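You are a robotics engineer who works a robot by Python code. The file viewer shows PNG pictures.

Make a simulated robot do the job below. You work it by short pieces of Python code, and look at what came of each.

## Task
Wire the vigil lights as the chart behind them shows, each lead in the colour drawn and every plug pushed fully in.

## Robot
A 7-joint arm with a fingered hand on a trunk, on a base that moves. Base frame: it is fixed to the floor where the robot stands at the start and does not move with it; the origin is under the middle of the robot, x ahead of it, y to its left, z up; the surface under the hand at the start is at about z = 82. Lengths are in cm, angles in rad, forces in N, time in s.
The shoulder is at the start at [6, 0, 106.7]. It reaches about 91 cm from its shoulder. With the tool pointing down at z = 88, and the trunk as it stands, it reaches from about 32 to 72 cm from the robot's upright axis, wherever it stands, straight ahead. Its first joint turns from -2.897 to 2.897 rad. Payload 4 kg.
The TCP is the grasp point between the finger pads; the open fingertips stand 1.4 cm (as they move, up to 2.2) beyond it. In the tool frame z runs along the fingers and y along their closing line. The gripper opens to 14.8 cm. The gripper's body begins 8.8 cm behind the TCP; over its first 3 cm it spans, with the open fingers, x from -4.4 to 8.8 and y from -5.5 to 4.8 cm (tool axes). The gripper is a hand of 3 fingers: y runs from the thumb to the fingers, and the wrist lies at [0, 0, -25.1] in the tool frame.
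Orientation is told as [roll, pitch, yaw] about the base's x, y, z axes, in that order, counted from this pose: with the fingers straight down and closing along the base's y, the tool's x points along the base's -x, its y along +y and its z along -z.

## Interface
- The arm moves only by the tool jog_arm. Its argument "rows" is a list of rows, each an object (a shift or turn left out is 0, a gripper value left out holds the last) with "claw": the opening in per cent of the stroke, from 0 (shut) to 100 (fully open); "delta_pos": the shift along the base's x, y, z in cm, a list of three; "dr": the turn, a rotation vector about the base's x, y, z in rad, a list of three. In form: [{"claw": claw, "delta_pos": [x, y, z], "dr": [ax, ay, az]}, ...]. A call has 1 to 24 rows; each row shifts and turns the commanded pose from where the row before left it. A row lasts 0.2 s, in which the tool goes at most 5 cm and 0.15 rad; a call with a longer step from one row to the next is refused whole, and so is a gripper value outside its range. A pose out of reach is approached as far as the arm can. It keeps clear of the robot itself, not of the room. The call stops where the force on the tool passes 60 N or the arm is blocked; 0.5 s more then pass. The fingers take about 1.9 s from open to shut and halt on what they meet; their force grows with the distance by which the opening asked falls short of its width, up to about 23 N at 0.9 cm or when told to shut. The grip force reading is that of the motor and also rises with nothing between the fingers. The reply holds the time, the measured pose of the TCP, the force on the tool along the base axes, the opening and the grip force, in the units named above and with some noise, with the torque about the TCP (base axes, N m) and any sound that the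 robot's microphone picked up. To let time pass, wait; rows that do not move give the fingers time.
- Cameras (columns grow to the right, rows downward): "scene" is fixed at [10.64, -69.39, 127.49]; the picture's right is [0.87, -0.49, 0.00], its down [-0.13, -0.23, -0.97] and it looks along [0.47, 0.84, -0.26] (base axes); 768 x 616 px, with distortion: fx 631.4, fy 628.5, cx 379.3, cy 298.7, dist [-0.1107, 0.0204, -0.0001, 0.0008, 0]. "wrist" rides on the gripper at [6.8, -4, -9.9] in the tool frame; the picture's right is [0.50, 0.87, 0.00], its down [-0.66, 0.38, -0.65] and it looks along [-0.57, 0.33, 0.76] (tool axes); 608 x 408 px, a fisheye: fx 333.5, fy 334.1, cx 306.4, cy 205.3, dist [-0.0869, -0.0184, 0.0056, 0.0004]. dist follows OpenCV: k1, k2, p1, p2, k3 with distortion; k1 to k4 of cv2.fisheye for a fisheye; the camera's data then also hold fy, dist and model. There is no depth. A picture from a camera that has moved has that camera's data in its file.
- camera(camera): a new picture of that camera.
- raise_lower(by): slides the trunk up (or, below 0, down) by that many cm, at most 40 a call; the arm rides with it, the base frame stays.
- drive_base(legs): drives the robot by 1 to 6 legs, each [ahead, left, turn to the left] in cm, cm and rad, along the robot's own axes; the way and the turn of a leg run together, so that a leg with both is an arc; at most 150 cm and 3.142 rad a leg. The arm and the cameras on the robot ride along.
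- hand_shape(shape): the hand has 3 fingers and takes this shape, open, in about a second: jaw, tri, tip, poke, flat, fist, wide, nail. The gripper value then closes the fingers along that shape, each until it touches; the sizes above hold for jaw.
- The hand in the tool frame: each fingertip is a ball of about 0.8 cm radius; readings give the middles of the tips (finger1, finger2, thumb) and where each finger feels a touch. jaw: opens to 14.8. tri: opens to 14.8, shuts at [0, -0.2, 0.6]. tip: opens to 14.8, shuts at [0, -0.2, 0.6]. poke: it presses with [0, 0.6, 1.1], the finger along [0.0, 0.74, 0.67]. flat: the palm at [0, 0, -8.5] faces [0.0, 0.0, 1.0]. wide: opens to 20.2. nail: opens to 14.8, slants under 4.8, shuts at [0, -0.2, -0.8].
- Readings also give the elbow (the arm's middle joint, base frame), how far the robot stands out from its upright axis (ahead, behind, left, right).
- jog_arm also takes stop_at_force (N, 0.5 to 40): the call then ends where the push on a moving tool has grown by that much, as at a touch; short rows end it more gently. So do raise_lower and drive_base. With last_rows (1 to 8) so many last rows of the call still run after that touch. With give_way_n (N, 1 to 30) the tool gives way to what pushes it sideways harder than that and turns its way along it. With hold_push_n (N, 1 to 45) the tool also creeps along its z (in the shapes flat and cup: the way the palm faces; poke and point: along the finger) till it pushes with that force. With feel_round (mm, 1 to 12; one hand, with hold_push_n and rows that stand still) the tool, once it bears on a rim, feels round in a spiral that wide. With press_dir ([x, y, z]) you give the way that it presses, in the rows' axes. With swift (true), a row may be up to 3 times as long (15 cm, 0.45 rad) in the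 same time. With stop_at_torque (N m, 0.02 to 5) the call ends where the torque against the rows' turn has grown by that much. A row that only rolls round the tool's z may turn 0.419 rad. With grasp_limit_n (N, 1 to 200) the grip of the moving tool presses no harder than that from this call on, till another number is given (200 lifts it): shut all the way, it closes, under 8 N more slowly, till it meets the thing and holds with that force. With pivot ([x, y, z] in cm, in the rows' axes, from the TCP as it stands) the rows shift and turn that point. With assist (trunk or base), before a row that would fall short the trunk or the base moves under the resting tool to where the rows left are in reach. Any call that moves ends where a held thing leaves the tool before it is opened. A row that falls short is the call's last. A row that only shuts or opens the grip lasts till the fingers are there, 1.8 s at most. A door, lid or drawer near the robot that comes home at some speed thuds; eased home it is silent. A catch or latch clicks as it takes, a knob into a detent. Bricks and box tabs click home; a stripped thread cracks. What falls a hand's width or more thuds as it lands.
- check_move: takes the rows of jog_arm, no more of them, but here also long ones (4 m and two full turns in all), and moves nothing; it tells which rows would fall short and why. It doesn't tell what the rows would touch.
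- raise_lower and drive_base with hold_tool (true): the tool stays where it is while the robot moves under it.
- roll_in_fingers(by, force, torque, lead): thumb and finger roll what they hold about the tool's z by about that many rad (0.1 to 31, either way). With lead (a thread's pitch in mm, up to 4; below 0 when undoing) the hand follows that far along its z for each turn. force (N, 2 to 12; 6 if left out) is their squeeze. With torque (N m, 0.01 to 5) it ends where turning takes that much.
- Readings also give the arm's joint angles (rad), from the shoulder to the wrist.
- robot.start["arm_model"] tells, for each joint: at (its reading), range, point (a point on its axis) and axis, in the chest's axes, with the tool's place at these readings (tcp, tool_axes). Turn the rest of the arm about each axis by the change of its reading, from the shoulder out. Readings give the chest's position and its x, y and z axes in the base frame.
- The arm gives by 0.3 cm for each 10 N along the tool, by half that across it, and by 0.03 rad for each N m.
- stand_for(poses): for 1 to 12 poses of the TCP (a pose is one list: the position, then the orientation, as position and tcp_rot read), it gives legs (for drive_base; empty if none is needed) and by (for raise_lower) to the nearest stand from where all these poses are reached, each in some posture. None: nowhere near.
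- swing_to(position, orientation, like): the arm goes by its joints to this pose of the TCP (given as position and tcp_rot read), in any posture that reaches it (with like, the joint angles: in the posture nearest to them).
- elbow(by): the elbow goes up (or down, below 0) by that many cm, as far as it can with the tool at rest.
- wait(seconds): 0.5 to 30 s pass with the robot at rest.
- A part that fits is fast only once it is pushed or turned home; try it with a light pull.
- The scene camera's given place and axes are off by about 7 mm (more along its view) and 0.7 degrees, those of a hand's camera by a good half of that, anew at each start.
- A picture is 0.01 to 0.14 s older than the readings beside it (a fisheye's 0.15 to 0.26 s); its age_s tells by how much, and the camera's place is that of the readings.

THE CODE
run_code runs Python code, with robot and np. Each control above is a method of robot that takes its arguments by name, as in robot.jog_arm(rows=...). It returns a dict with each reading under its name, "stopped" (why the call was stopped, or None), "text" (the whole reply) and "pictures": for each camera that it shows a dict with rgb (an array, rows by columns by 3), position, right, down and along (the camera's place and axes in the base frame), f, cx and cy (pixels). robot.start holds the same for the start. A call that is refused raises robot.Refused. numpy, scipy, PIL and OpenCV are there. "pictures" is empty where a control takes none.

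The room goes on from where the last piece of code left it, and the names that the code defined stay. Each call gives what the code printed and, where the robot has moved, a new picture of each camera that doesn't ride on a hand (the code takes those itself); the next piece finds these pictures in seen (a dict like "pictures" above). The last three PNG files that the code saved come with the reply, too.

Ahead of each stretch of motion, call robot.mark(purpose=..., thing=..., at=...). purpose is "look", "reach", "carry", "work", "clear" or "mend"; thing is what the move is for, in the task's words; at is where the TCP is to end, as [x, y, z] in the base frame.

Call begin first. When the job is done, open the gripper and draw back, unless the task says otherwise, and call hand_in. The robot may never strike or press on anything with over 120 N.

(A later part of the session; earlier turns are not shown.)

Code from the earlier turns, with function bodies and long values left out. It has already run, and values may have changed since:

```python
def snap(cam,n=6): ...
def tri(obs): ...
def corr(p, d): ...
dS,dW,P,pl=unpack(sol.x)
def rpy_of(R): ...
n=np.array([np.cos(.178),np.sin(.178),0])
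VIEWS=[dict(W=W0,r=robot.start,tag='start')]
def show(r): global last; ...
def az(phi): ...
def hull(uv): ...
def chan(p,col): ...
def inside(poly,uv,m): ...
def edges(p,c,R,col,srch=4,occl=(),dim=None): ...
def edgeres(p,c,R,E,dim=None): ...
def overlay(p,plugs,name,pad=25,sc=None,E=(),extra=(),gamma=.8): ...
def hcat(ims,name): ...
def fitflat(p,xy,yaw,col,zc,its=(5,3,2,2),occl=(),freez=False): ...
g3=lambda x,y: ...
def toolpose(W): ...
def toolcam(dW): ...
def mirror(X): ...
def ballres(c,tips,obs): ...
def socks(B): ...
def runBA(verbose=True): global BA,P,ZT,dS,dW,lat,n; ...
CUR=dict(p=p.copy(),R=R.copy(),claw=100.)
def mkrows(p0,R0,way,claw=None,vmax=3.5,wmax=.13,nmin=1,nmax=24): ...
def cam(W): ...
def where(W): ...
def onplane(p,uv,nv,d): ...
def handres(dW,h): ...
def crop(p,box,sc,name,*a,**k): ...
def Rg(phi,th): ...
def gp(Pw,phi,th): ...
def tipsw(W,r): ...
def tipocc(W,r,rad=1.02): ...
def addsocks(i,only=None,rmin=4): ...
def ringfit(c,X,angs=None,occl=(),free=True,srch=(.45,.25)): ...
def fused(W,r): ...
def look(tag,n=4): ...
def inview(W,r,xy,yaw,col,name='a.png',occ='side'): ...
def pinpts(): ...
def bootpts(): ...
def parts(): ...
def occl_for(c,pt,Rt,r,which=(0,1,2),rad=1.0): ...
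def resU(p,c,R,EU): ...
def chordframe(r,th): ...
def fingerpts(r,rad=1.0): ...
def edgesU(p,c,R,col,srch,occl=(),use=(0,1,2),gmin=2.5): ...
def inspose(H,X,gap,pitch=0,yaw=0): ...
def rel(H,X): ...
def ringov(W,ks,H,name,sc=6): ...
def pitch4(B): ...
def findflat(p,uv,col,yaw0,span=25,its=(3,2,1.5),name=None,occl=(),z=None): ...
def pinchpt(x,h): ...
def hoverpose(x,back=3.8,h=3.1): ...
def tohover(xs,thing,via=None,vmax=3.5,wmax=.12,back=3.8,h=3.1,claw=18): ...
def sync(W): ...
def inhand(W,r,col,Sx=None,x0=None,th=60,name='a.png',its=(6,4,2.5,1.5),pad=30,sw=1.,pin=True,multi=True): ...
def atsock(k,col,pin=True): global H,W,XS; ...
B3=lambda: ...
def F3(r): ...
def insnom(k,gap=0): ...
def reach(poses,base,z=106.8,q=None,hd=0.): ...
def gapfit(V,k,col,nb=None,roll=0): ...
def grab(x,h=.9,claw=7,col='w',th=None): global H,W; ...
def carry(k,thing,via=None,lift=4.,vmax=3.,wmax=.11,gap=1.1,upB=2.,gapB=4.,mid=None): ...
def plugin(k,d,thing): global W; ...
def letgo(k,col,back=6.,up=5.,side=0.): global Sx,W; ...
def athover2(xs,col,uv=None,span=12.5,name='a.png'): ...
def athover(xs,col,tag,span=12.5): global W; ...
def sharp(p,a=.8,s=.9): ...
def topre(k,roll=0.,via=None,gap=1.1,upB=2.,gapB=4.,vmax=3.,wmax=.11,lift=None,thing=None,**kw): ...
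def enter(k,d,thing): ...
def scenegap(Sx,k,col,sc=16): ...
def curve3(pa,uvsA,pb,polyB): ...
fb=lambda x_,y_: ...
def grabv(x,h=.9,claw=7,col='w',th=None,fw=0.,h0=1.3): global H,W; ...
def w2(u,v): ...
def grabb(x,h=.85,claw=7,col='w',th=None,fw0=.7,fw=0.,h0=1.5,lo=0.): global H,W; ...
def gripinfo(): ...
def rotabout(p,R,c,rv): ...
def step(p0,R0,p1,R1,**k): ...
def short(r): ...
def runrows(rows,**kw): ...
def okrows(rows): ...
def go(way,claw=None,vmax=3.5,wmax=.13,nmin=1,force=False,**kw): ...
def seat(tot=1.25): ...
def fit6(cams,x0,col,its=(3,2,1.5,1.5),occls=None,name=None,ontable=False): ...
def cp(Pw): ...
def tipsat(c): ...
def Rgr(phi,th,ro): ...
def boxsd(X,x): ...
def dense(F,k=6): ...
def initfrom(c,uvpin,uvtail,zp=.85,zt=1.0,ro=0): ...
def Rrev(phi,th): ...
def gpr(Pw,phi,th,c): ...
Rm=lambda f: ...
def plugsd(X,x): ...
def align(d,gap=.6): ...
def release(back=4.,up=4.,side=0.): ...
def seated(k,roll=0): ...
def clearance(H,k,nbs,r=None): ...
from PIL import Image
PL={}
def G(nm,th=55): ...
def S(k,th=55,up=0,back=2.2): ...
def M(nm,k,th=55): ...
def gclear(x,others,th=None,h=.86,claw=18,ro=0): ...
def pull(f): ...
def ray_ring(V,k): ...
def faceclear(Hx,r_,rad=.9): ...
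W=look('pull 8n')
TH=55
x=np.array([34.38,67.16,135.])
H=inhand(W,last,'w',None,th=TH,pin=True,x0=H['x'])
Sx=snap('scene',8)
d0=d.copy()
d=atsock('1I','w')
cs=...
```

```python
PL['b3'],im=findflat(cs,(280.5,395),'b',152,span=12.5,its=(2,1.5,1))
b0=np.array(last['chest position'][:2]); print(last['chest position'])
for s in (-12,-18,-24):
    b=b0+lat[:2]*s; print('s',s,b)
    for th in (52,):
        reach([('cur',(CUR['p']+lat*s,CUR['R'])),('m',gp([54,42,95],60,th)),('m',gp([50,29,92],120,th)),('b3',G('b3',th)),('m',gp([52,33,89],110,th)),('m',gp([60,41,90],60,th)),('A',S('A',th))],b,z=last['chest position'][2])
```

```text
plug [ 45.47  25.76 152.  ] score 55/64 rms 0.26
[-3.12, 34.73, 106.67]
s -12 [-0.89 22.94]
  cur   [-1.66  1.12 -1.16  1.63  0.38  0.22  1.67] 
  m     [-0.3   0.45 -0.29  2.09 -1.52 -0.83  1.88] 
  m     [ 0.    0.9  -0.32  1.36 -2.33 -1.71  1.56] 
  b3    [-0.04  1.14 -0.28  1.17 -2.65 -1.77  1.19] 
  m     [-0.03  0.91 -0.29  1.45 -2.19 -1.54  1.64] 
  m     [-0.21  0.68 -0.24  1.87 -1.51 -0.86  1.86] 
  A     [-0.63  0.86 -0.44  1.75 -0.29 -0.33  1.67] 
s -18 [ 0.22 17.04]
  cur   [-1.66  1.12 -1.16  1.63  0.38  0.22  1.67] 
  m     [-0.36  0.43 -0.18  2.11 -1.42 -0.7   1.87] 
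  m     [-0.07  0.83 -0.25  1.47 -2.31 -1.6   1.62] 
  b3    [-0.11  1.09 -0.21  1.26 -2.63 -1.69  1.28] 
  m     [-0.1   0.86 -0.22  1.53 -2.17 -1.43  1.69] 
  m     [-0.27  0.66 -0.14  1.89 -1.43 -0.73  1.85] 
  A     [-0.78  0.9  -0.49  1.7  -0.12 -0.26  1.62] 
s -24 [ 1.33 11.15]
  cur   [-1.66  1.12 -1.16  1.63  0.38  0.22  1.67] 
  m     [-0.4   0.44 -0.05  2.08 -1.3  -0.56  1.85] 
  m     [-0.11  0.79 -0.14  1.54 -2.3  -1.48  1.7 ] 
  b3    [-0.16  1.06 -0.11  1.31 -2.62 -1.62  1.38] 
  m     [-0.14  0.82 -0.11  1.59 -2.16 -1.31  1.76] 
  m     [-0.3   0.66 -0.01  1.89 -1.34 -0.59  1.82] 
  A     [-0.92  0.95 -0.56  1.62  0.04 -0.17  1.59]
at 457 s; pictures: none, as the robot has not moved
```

```python
TH=53; xs=PL['b3']
robot.mark(purpose='reach',thing='blue lead from the left spot, free plug',at=G('b3',TH)[0].tolist())
s=-18
r=show(robot.drive_base(legs=[[float(lat[0]*s),float(lat[1]*s),0.]])); print(r['chest position'])
W=look('drove right'); where(W); sync(W)
if not r['stopped']:
    r=tohover(xs,'blue lead from the left spot, free plug',via=[gp([53,40,96],65,TH)],h=3.7,back=2.6)
    x=athover(xs,'b','hover b3')
```

```text
t 458.5 stop None pos [56.93, 58.91, 96.13] rot [0.81, 0.708, -2.077] F [0.4, -0.2, 0.3] T [-0.01, -0.01, 0.01] w 2.64 g 0.1
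   tips [[1.88, 1.15, 0.61], [-1.8, 1.09, 0.46], [-0.01, -2.07, 0.65]] q [-1.662, 1.117, -1.168, 1.627, 0.38, 0.229, 1.672]
[0.24, 16.76, 106.6]
tool(cam) [57.02 58.93 96.09] minus cmd [  3.14 -17.58  -0.12] minus reading [ 0.09  0.02 -0.04] rot err [-0.03  0.05  0.16]
t 463.6 stop None pos [48.23, 24.18, 86.89] rot [0.589, 0.766, 0.274] F [-0.2, 1.1, 0.0] T [-0.01, 0.0, 0.05] w 2.64 g 0.0
   tips [[1.88, 1.15, 0.61], [-1.8, 1.09, 0.46], [-0.01, -2.07, 0.65]] q [-0.101, 1.124, -0.271, 1.11, -2.594, -1.841, 1.295]
    {"joints allow a turn about the tool's z of": [1.92, -4.363]}
tool(cam) [48.27 24.12 86.82] minus cmd [ 0.02 -0.16  0.09] minus reading [ 0.04 -0.06 -0.07] rot err [ 0.03  0.15 -0.2 ]
plug [ 45.41  25.85 146.92] score 52/68 rms 0.39
at 464 s; pictures: scene, a.png
```

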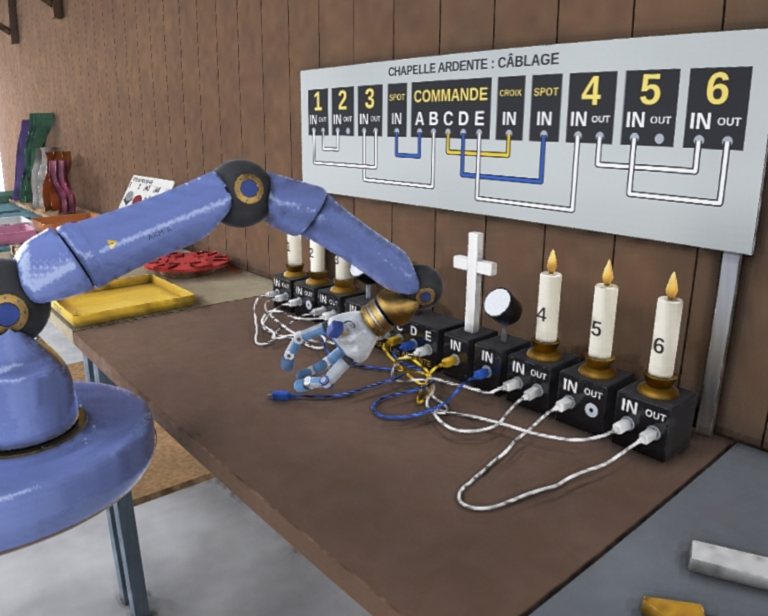

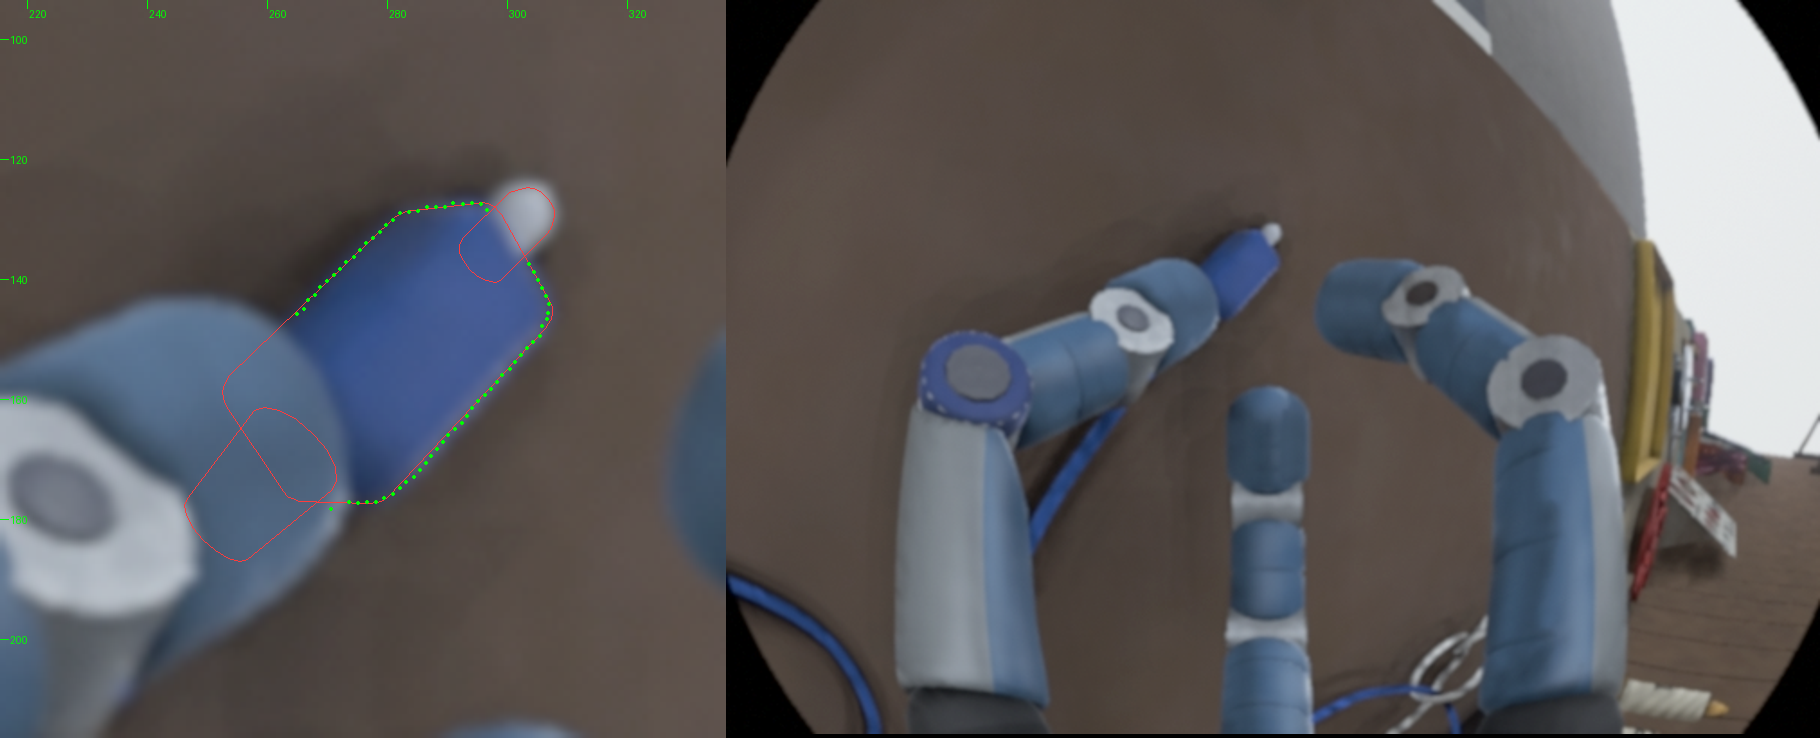

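```python
V=VIEWS[[i for i,v in enumerate(VIEWS) if v['tag']=='drove left'][0]]
K2,e=tri([(cam(V['W']),np.array([259.,306.])),(cs,np.array([392.,378.]))]); print('K2',K2,e)
for k in ('A','SL'): print(k,np.linalg.norm(P[k]-n*3.8-K2))
print('b3 tail',np.linalg.norm(np.r_[x[:2],ZT+.7]-az(x[2])*2.4-K2))
x=np.array([45.42,25.84,148.])
r=grabv(x,h=.87,claw=3.8,col='b',fw=-.05); gripinfo()
H=inhand(W,last,'b',None,th=TH,pin=True,x0=H['x'])
for ro in (-10,-15): print(clearance(dict(H,roll=ro),'A',['B','SL']))
```

```text
K2 [64.43 20.19 84.11] [array([-1.6 ,  0.57]), array([ 0.7 , -0.57])]
A 20.670694192642497
SL 27.29631302095818
b3 tail 17.612793093492968
t 466.7 stop None pos [46.01, 25.71, 84.02] rot [0.583, 0.763, 0.212] F [-0.1, -0.5, -0.4] T [-0.01, -0.01, 0.02] w 1.75 g 9.5
   tips [[0.37, 0.22, 0.02], [-1.07, 0.82, 0.44], [0.04, -1.44, 0.54]] q [-0.129, 1.098, -0.274, 1.281, -2.548, -1.702, 1.278]
    {'mean force': [0.02, 0.06, 0.28], 'touch': [[0.02, 0.46, 0.91], [-0.86, 0.27, 0.34], [-0.18, -0.96, 0.42]], "joints allow a turn about the tool's z of": [1.92, -4.363]}
tool(cam) [45.9  25.66 83.89] minus cmd [-0.02  0.13 -0.01] minus reading [-0.11 -0.05 -0.13] rot err [-0.16 -0.19  0.42]
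inhand [ 0.73  0.   -0.34  0.31 -3.08  0.73] sd [0.04 0.04 0.07 1.28 2.52 2.94] n [[25, 26]] score 40 rms 0.26
[45.26 26.06  0.79] [148.99   3.38  -3.68]
plug [45.26 26.06  0.79] [148.99   3.38  -3.68]
   f1 tip in plug [-0.57 -0.08  1.42] touch [ 0.07 -0.43  0.74]
   f2 tip in plug [-0.76 -1.25  0.32] touch [-0.89 -0.67  0.33]
   th tip in plug [-0.74  1.27  0.29] touch [-0.82  0.74  0.36]
inhand [ 0.73  0.01 -0.35  1.92 -1.18 -0.51] sd [0.04 0.04 0.07 1.05 1.61 2.55] n [[26, 27, 20]] score 53 rms 0.32
[[np.float64(0.5), np.float64(2.49), 'face 0.61'], [np.float64(0.28), np.float64(2.36), 'face -0.43']]
[[np.float64(0.62), np.float64(2.34), 'face 0.61'], [np.float64(0.3), np.float64(2.24), 'face -0.43']]
at 467 s; pictures: scene, a.png
```

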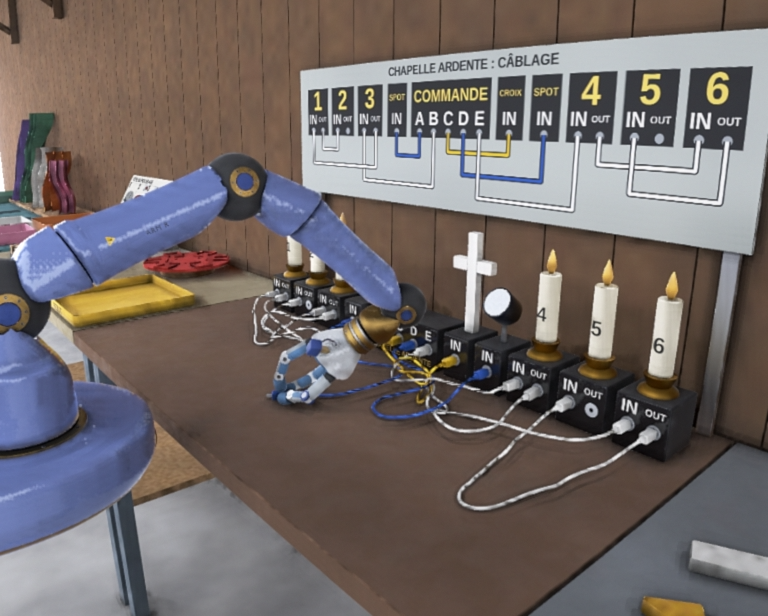

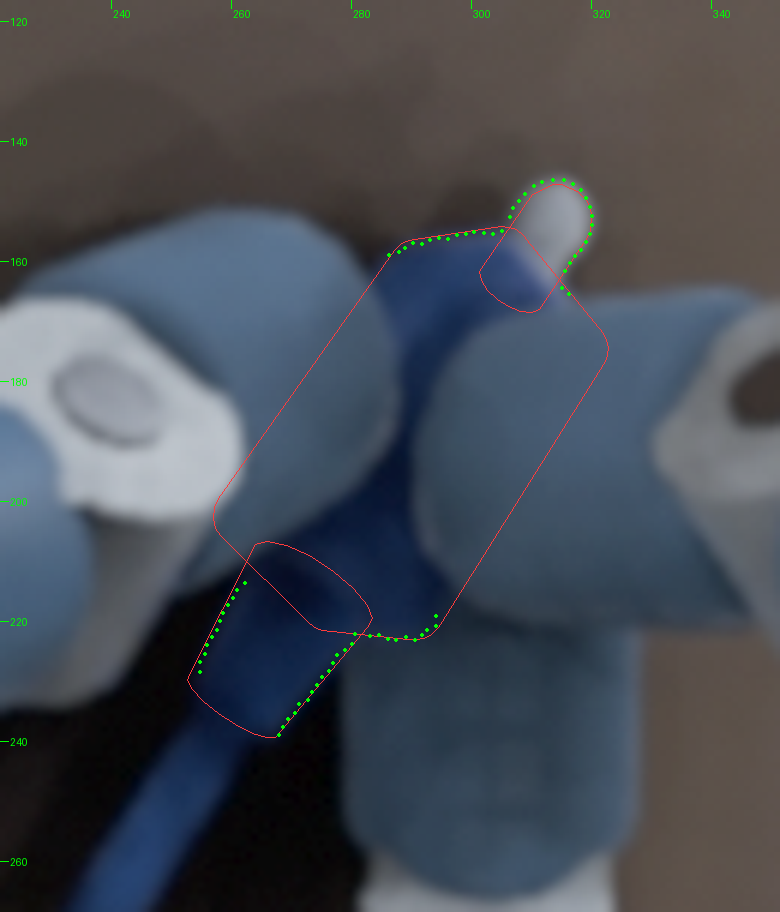

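```python
r=topre('A',roll=-6,lift=2.6,thing='blue lead from the left spot, plug to control box A',via=[gp([51,35.5,88.5],122,TH),gp([60.5,42.3,90.3],80,TH)],upB=2.6,gapB=3.0,vmax=2.4,wmax=.125)
d=atsock('A','b'); gripinfo()
Sx=snap('scene',8); crop(sharp(Sx),(240,280,460,420),8,'b.png',20)
```

```text
t 472.6 stop None pos [66.46, 40.35, 89.15] rot [0.7, 0.701, -2.128] F [0.4, -0.3, -0.4] T [0.02, -0.04, -0.01] w 1.6 g 11.8
   tips [[0.2, 0.08, -0.07], [-1.21, 0.57, 0.48], [0.1, -1.38, 0.52]] q [-0.99, 0.848, -0.653, 1.854, 0.126, -0.278, 1.426]
    {'touch': [[-0.18, -0.15, 0.66], [-1.05, 0.21, 0.43], [-0.3, -0.97, 0.49]], "joints allow a turn about the tool's z of": [4.189, -6.283]}
t 473.6 stop None pos [68.14, 40.44, 87.07] rot [0.703, 0.702, -2.148] F [-1.0, 0.1, 0.3] T [0.02, 0.02, 0.01] w 1.67 g 11.8
   tips [[0.2, 0.08, -0.07], [-1.18, 0.65, 0.51], [0.1, -1.38, 0.52]] q [-0.97, 0.937, -0.649, 1.772, 0.169, -0.267, 1.436]
    {'touch': [[-0.22, 0.08, 0.67], [-1.02, 0.18, 0.45], [-0.31, -0.99, 0.51]], "joints allow a turn about the tool's z of": [4.014, -6.283]}
tool(cam) [68.14 40.47 87.03] minus cmd [0.07 0.02 0.01] minus reading [ 0.    0.03 -0.04] rot err [-0.21  0.26  0.03]
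inhand [ 0.67 -0.01 -0.45  0.86 -3.49 -1.4 ] sd [0.04 0.05 0.06 1.2  1.52 3.48] n [[25, 18, 12]] score 39 rms 0.39
ring off [0.03 0.  ] R 1.127 rms 0.010
tip rel (in,left,up) [-1.11 -0.13 -0.24] yaw err -3.1 pitch -2.1 roll -5.9
plug [68.87 40.47  3.78] [ 7.62  2.12 -5.85]
   f1 tip in plug [-0.7  -0.    1.45] touch [-0.28 -0.21  0.74]
   f2 tip in plug [-0.71 -1.19  0.38] touch [-0.82 -0.7   0.33]
   th tip in plug [-0.67  1.21  0.44] touch [-0.76  0.66  0.31]
at 474 s; pictures: scene, a.png, b.png
```

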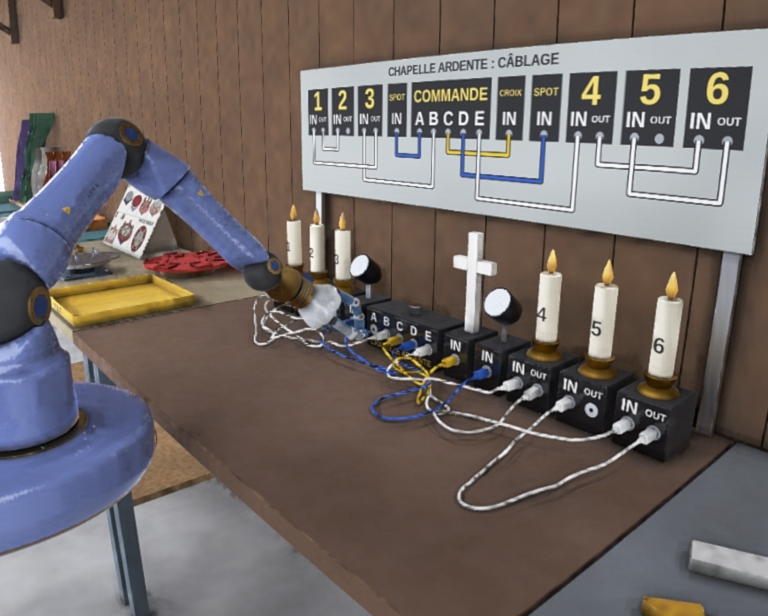

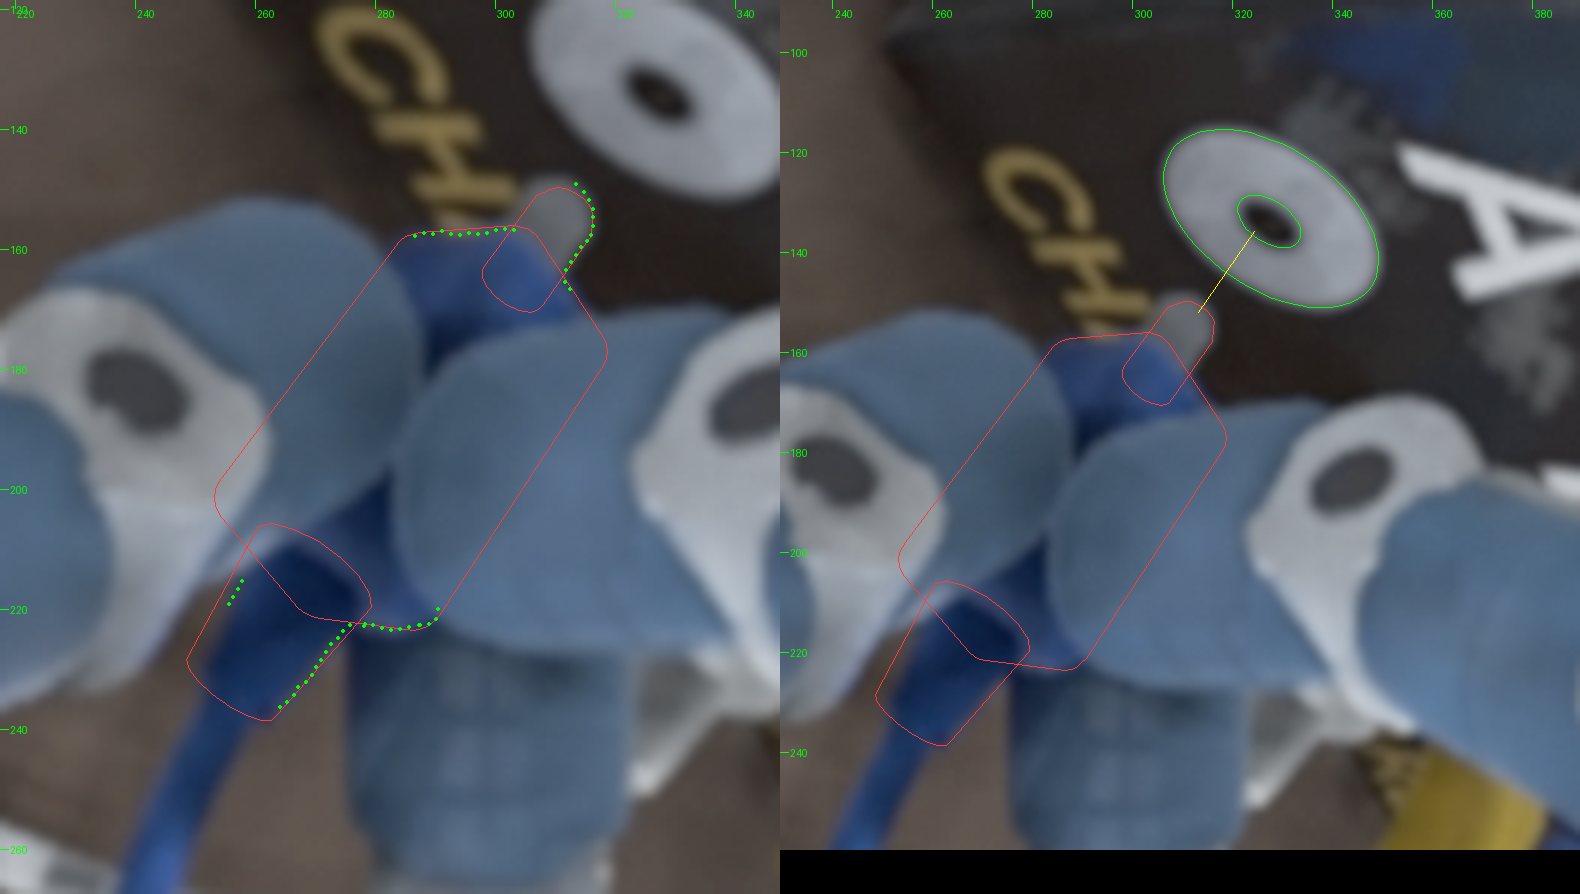

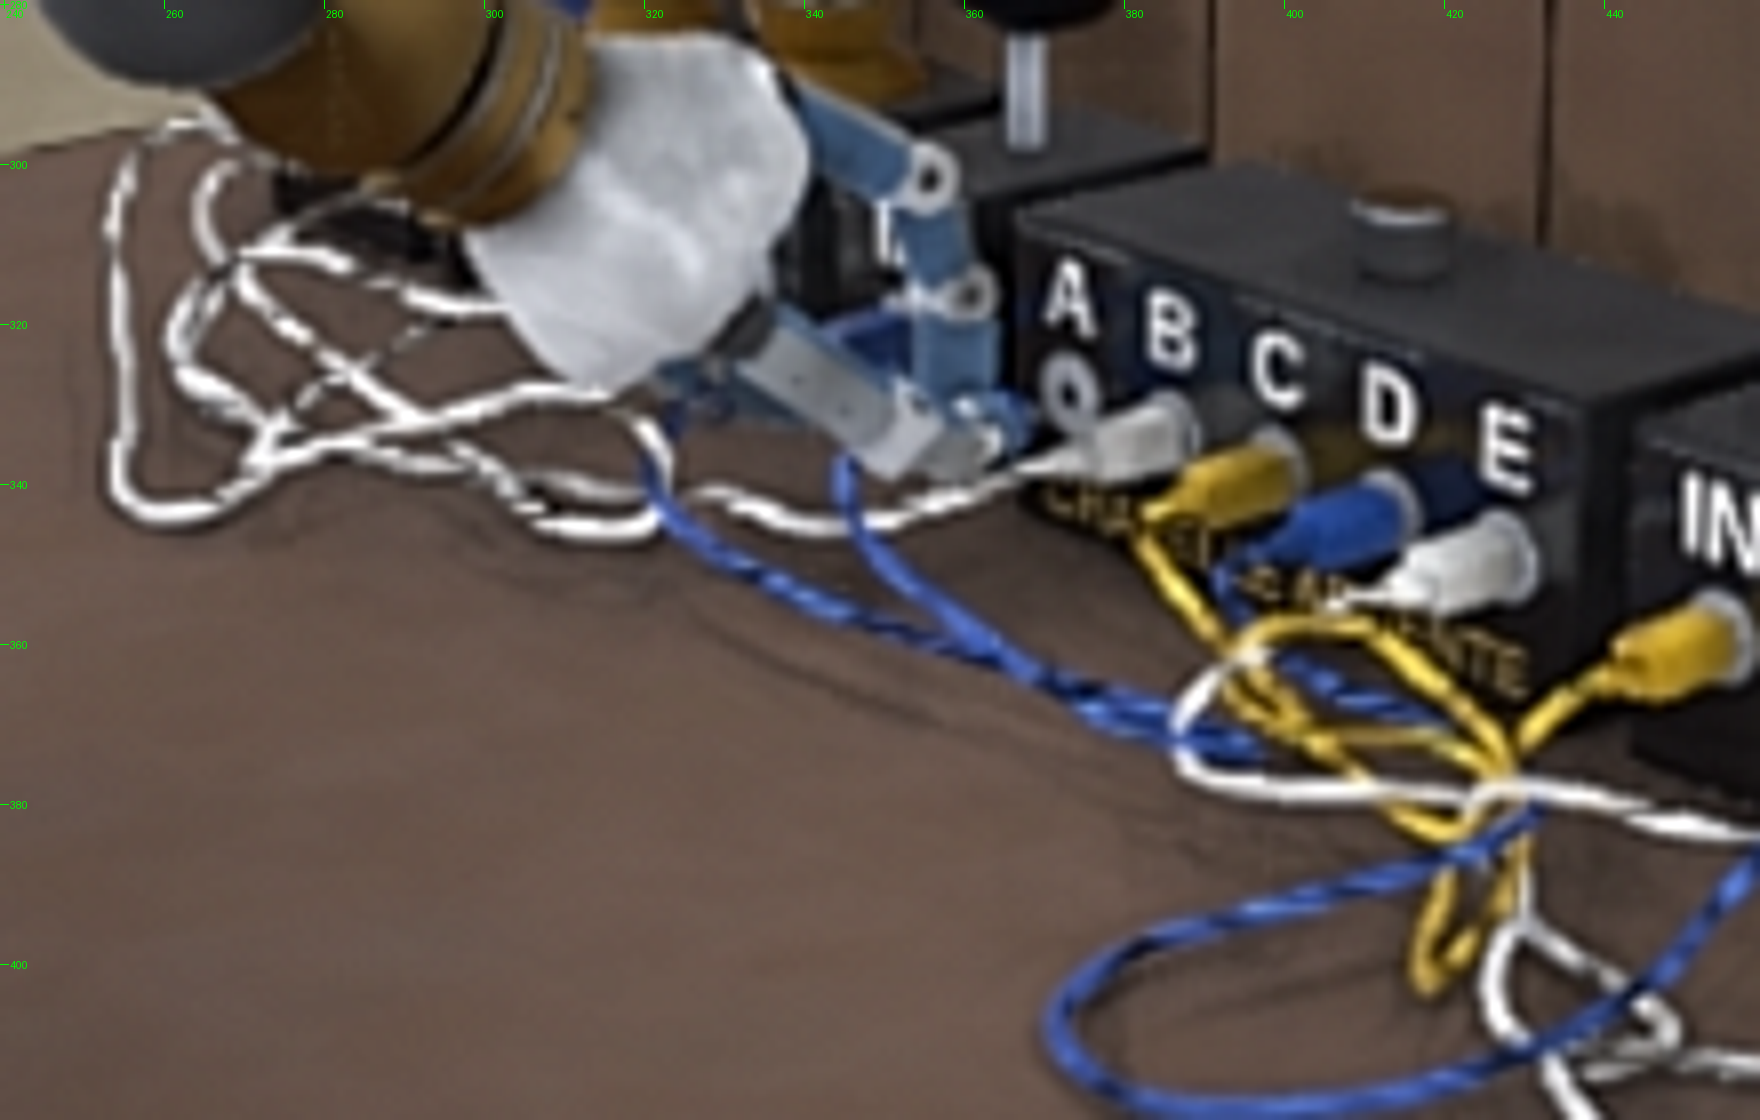

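```python
ok=plugin('A',np.array([-1.08,-.08,-.24]),'blue lead, plug into control box A')
if ok:
    letgo('A','b',back=9,up=9,side=0)
    cs=corr(Sx,dS); crop(sharp(Sx),(240,270,500,430),7,'c.png',20)
```

```text
t 475.5 stop None pos [69.28, 40.62, 87.36] rot [0.728, 0.718, -2.101] F [-1.9, -1.2, 0.2] T [-0.04, -0.01, -0.02] w 1.67 g 12.5
   tips [[0.2, 0.08, -0.07], [-1.18, 0.65, 0.51], [0.1, -1.38, 0.52]] q [-0.932, 0.946, -0.632, 1.747, 0.103, -0.3, 1.466]
    {'mean force': [-2.69, -0.89, 0.05], 'touch': [[-0.21, 0.02, 0.71], [-1.03, 0.3, 0.38], [-0.37, -1.04, 0.53]], "joints allow a turn about the tool's z of": [4.189, -6.283]}
F [-2.81 -0.38  0.05] travel [ 1.15 -0.03  0.29]
t 477.7 stop None pos [70.14, 40.96, 87.27] rot [0.725, 0.717, -2.103] F [-12.0, -2.4, 0.6] T [-0.01, 0.05, -0.01] w 1.67 g 12.2
   tips [[0.2, 0.08, -0.07], [-1.12, 0.55, 0.38], [0.1, -1.38, 0.52]] q [-0.909, 0.958, -0.62, 1.703, 0.096, -0.274, 1.463]
    {'mean force': [-11.18, -2.53, 1.23], 'touch': [[-0.01, -0.46, 0.76], [-1.03, 0.19, 0.36], [-0.33, -0.96, 0.47]], "joints allow a turn about the tool's z of": [4.189, -6.283], 'heard': 'snap'}
F [-11.46  -0.41   1.23] heard snap
t 479.0 stop None pos [70.04, 40.77, 87.26] rot [0.729, 0.721, -2.098] F [2.9, 0.3, -1.5] T [0.04, -0.04, 0.01] w 1.57 g 12.2
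   tips [[0.17, 0.22, -0.11], [-1.23, 0.83, 0.5], [0.1, -1.38, 0.52]] q [-0.92, 0.955, -0.625, 1.721, 0.105, -0.293, 1.461]
    {'mean force': [2.87, 0.71, -0.7], 'touch': [[-0.2, 0.01, 0.72], [-0.84, 0.35, 0.39], [-0.24, -0.97, 0.49]], "joints allow a turn about the tool's z of": [4.189, -6.283]}
pull F [ 2.95  0.17 -0.7 ]
OK [-2.22  0.1   1.34]
t 481.1 stop None pos [61.06, 39.1, 96.28] rot [0.73, 0.721, -2.096] F [-0.1, 0.4, -0.2] T [0.01, 0.0, -0.02] w 2.7 g 0.0
   tips [[1.85, 1.14, 0.59], [-1.83, 0.99, 0.59], [0.08, -2.15, 0.54]] q [-1.19, 0.62, -0.808, 2.079, 0.154, -0.278, 1.339]
    {"joints allow a turn about the tool's z of": [4.189, -6.283]}
tool(cam) [61.11 39.11 96.25] minus cmd [0.12 0.03 0.06] minus reading [ 0.05  0.01 -0.03] rot err [-0.18  0.3   0.08]
after A A gap 0.16 yaw 1.2 pitch -0.9 roll -4.3 ring off [-0.09  0.14] 39
at 481 s; pictures: scene, b.png, a.png, c.png
```

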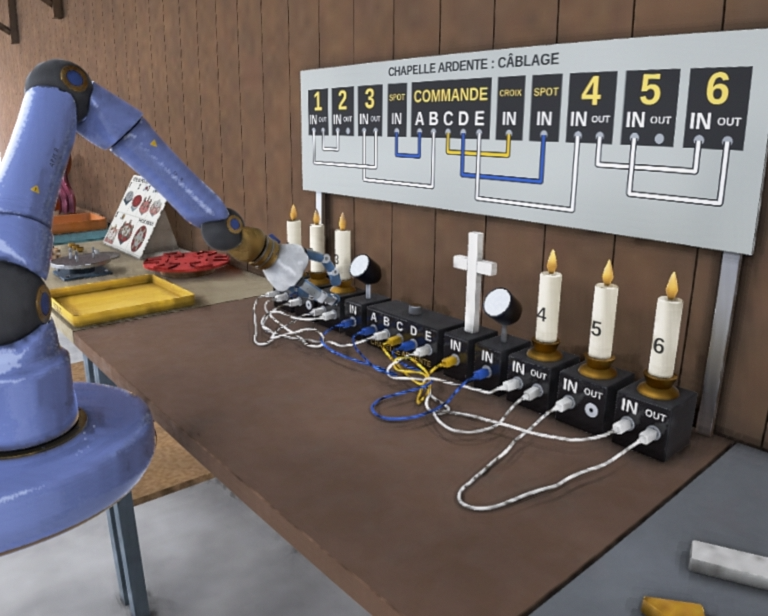

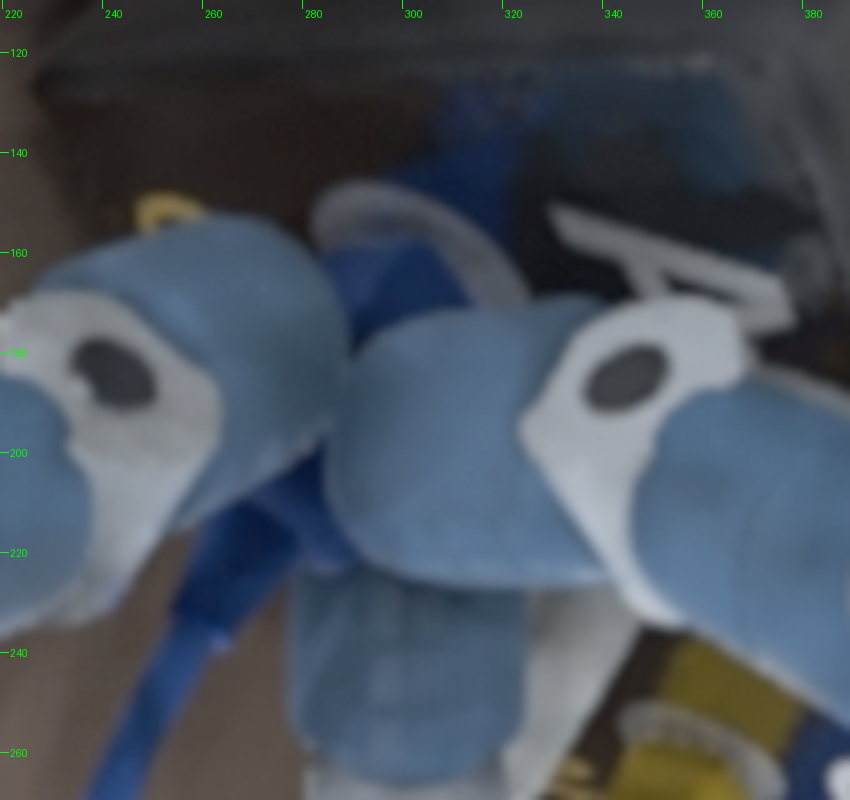

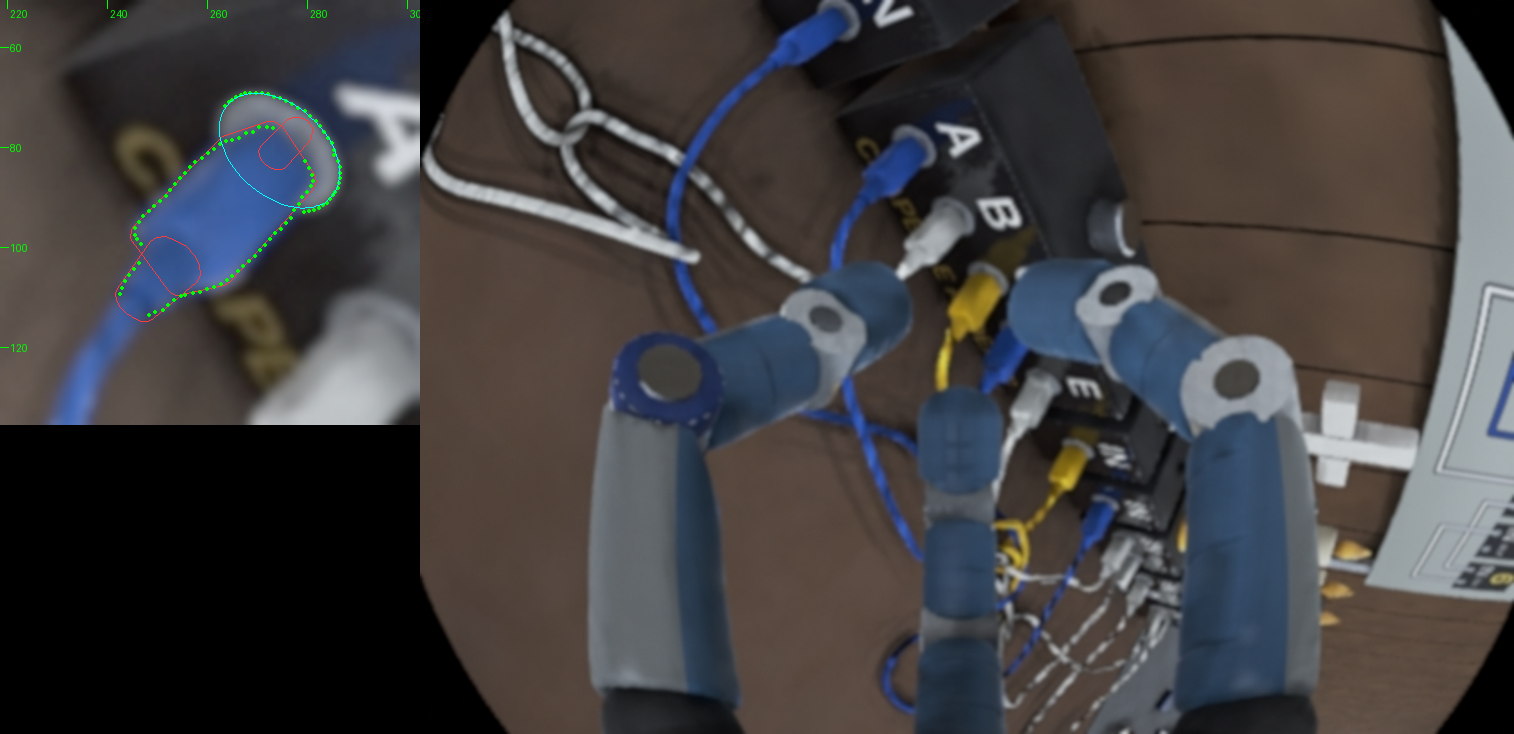

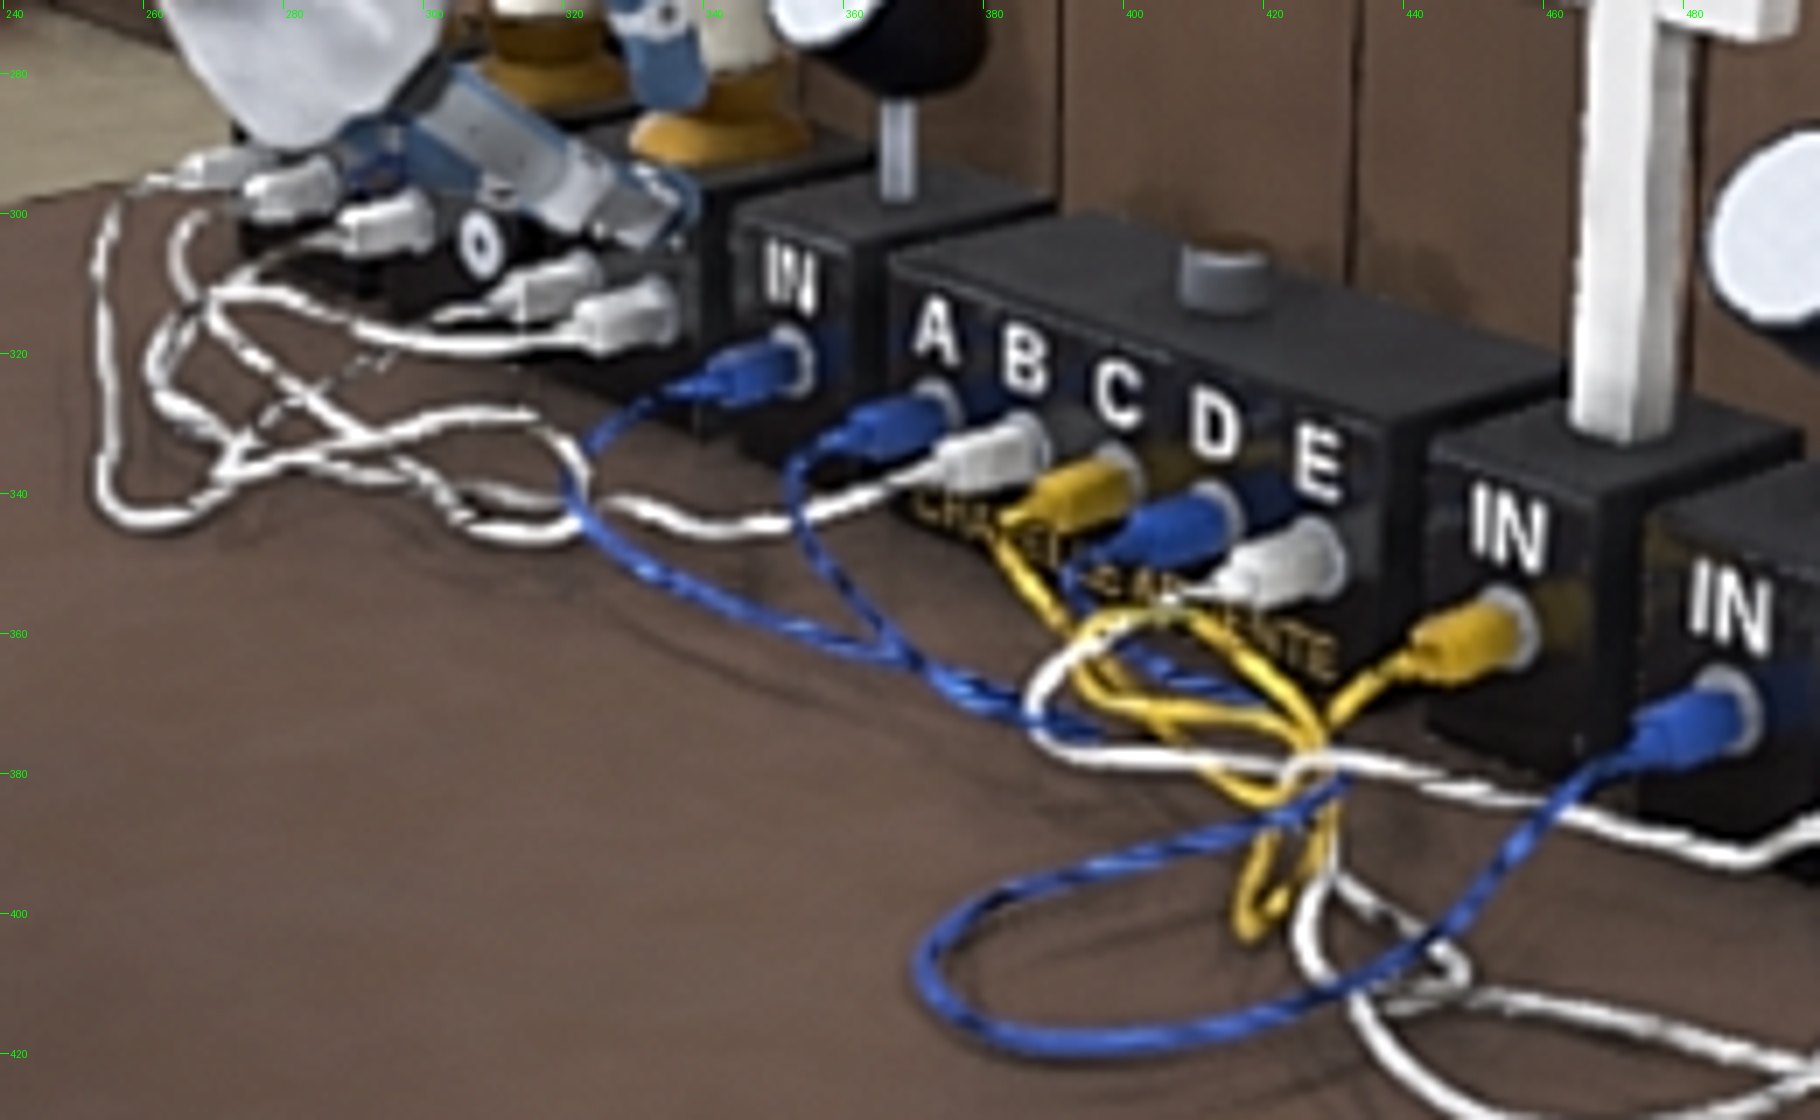

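```python
Sx=snap('scene',24)
COL={k:'w' for k in ['1I','1O','2I','3I','3O','B','E','4I','4O','5I','6I','6O']}; COL.update(SL='b',A='b',D='b',SR='b',C='y',X='y')
order=['1I','1O','2I','3I','3O','SL','A','B','C','D','E','X','SR','4I','4O','5I','6I','6O']
ims=[]
for k in order:
    try: im=scenegap(Sx,k,COL[k],sc=12); ims.append(im.resize((320,int(320*im.height/im.width))))
    except Exception as e: print(k,'fail',e)
Hh=max(i.height for i in ims); M_=Image.new('RGB',(320*6,Hh*3))
for j,im in enumerate(ims): M_.paste(im,((j%6)*320,(j//6)*Hh))
M_.save('a.png')
crop(sharp(Sx),(295,55,768,235),4,'b.png',40)
```

```text
1I gap 0.03 +- 0.27 yaw -0.1 pitch -0.3 roll -8.7 bias -0.01 px
1O gap 0.01 +- 0.13 yaw 0.2 pitch 3.7 roll 10.6 bias 0.01 px
2I gap 0.07 +- 0.11 yaw 0.1 pitch 0.7 roll 21.4 bias -0.08 px
3I gap 0.11 +- 0.15 yaw 0.0 pitch 0.1 roll -1.4 bias 0.11 px
3O gap 0.08 +- 0.10 yaw 0.2 pitch 1.6 roll 19.0 bias 0.05 px
SL gap -0.03 +- 0.09 yaw 0.2 pitch 2.0 roll -1.9 bias 0.11 px
A gap 0.28 +- 0.07 yaw 0.0 pitch -0.1 roll -0.0 bias -0.20 px
B gap 0.20 +- 0.13 yaw -0.1 pitch -0.3 roll 9.0 bias -0.11 px
C gap -0.04 +- 0.09 yaw 0.9 pitch 1.6 roll 2.7 bias -0.09 px
D gap 0.16 +- 0.06 yaw 0.2 pitch -0.0 roll 0.2 bias 0.08 px
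E gap -0.19 +- 0.17 yaw 0.1 pitch 0.2 roll -8.0 bias 0.39 px
X gap 0.30 +- 0.07 yaw 1.2 pitch 0.8 roll 0.9 bias -0.09 px
SR gap 0.15 +- 0.12 yaw 1.7 pitch 3.7 roll 0.9 bias -0.28 px
4I gap 0.38 +- 0.11 yaw -0.4 pitch -3.9 roll -5.4 bias 0.28 px
4O gap 0.05 +- 0.16 yaw 0.6 pitch 4.3 roll -10.9 bias 0.24 px
5I gap 0.09 +- 0.13 yaw 0.1 pitch 0.1 roll 8.3 bias 0.12 px
6I gap 0.22 +- 0.30 yaw -1.7 pitch -0.9 roll -8.6 bias 0.07 px
6O gap 0.19 +- 0.20 yaw -1.0 pitch -0.9 roll 2.7 bias 0.13 px
at 481 s; pictures: a.png, b.png
```

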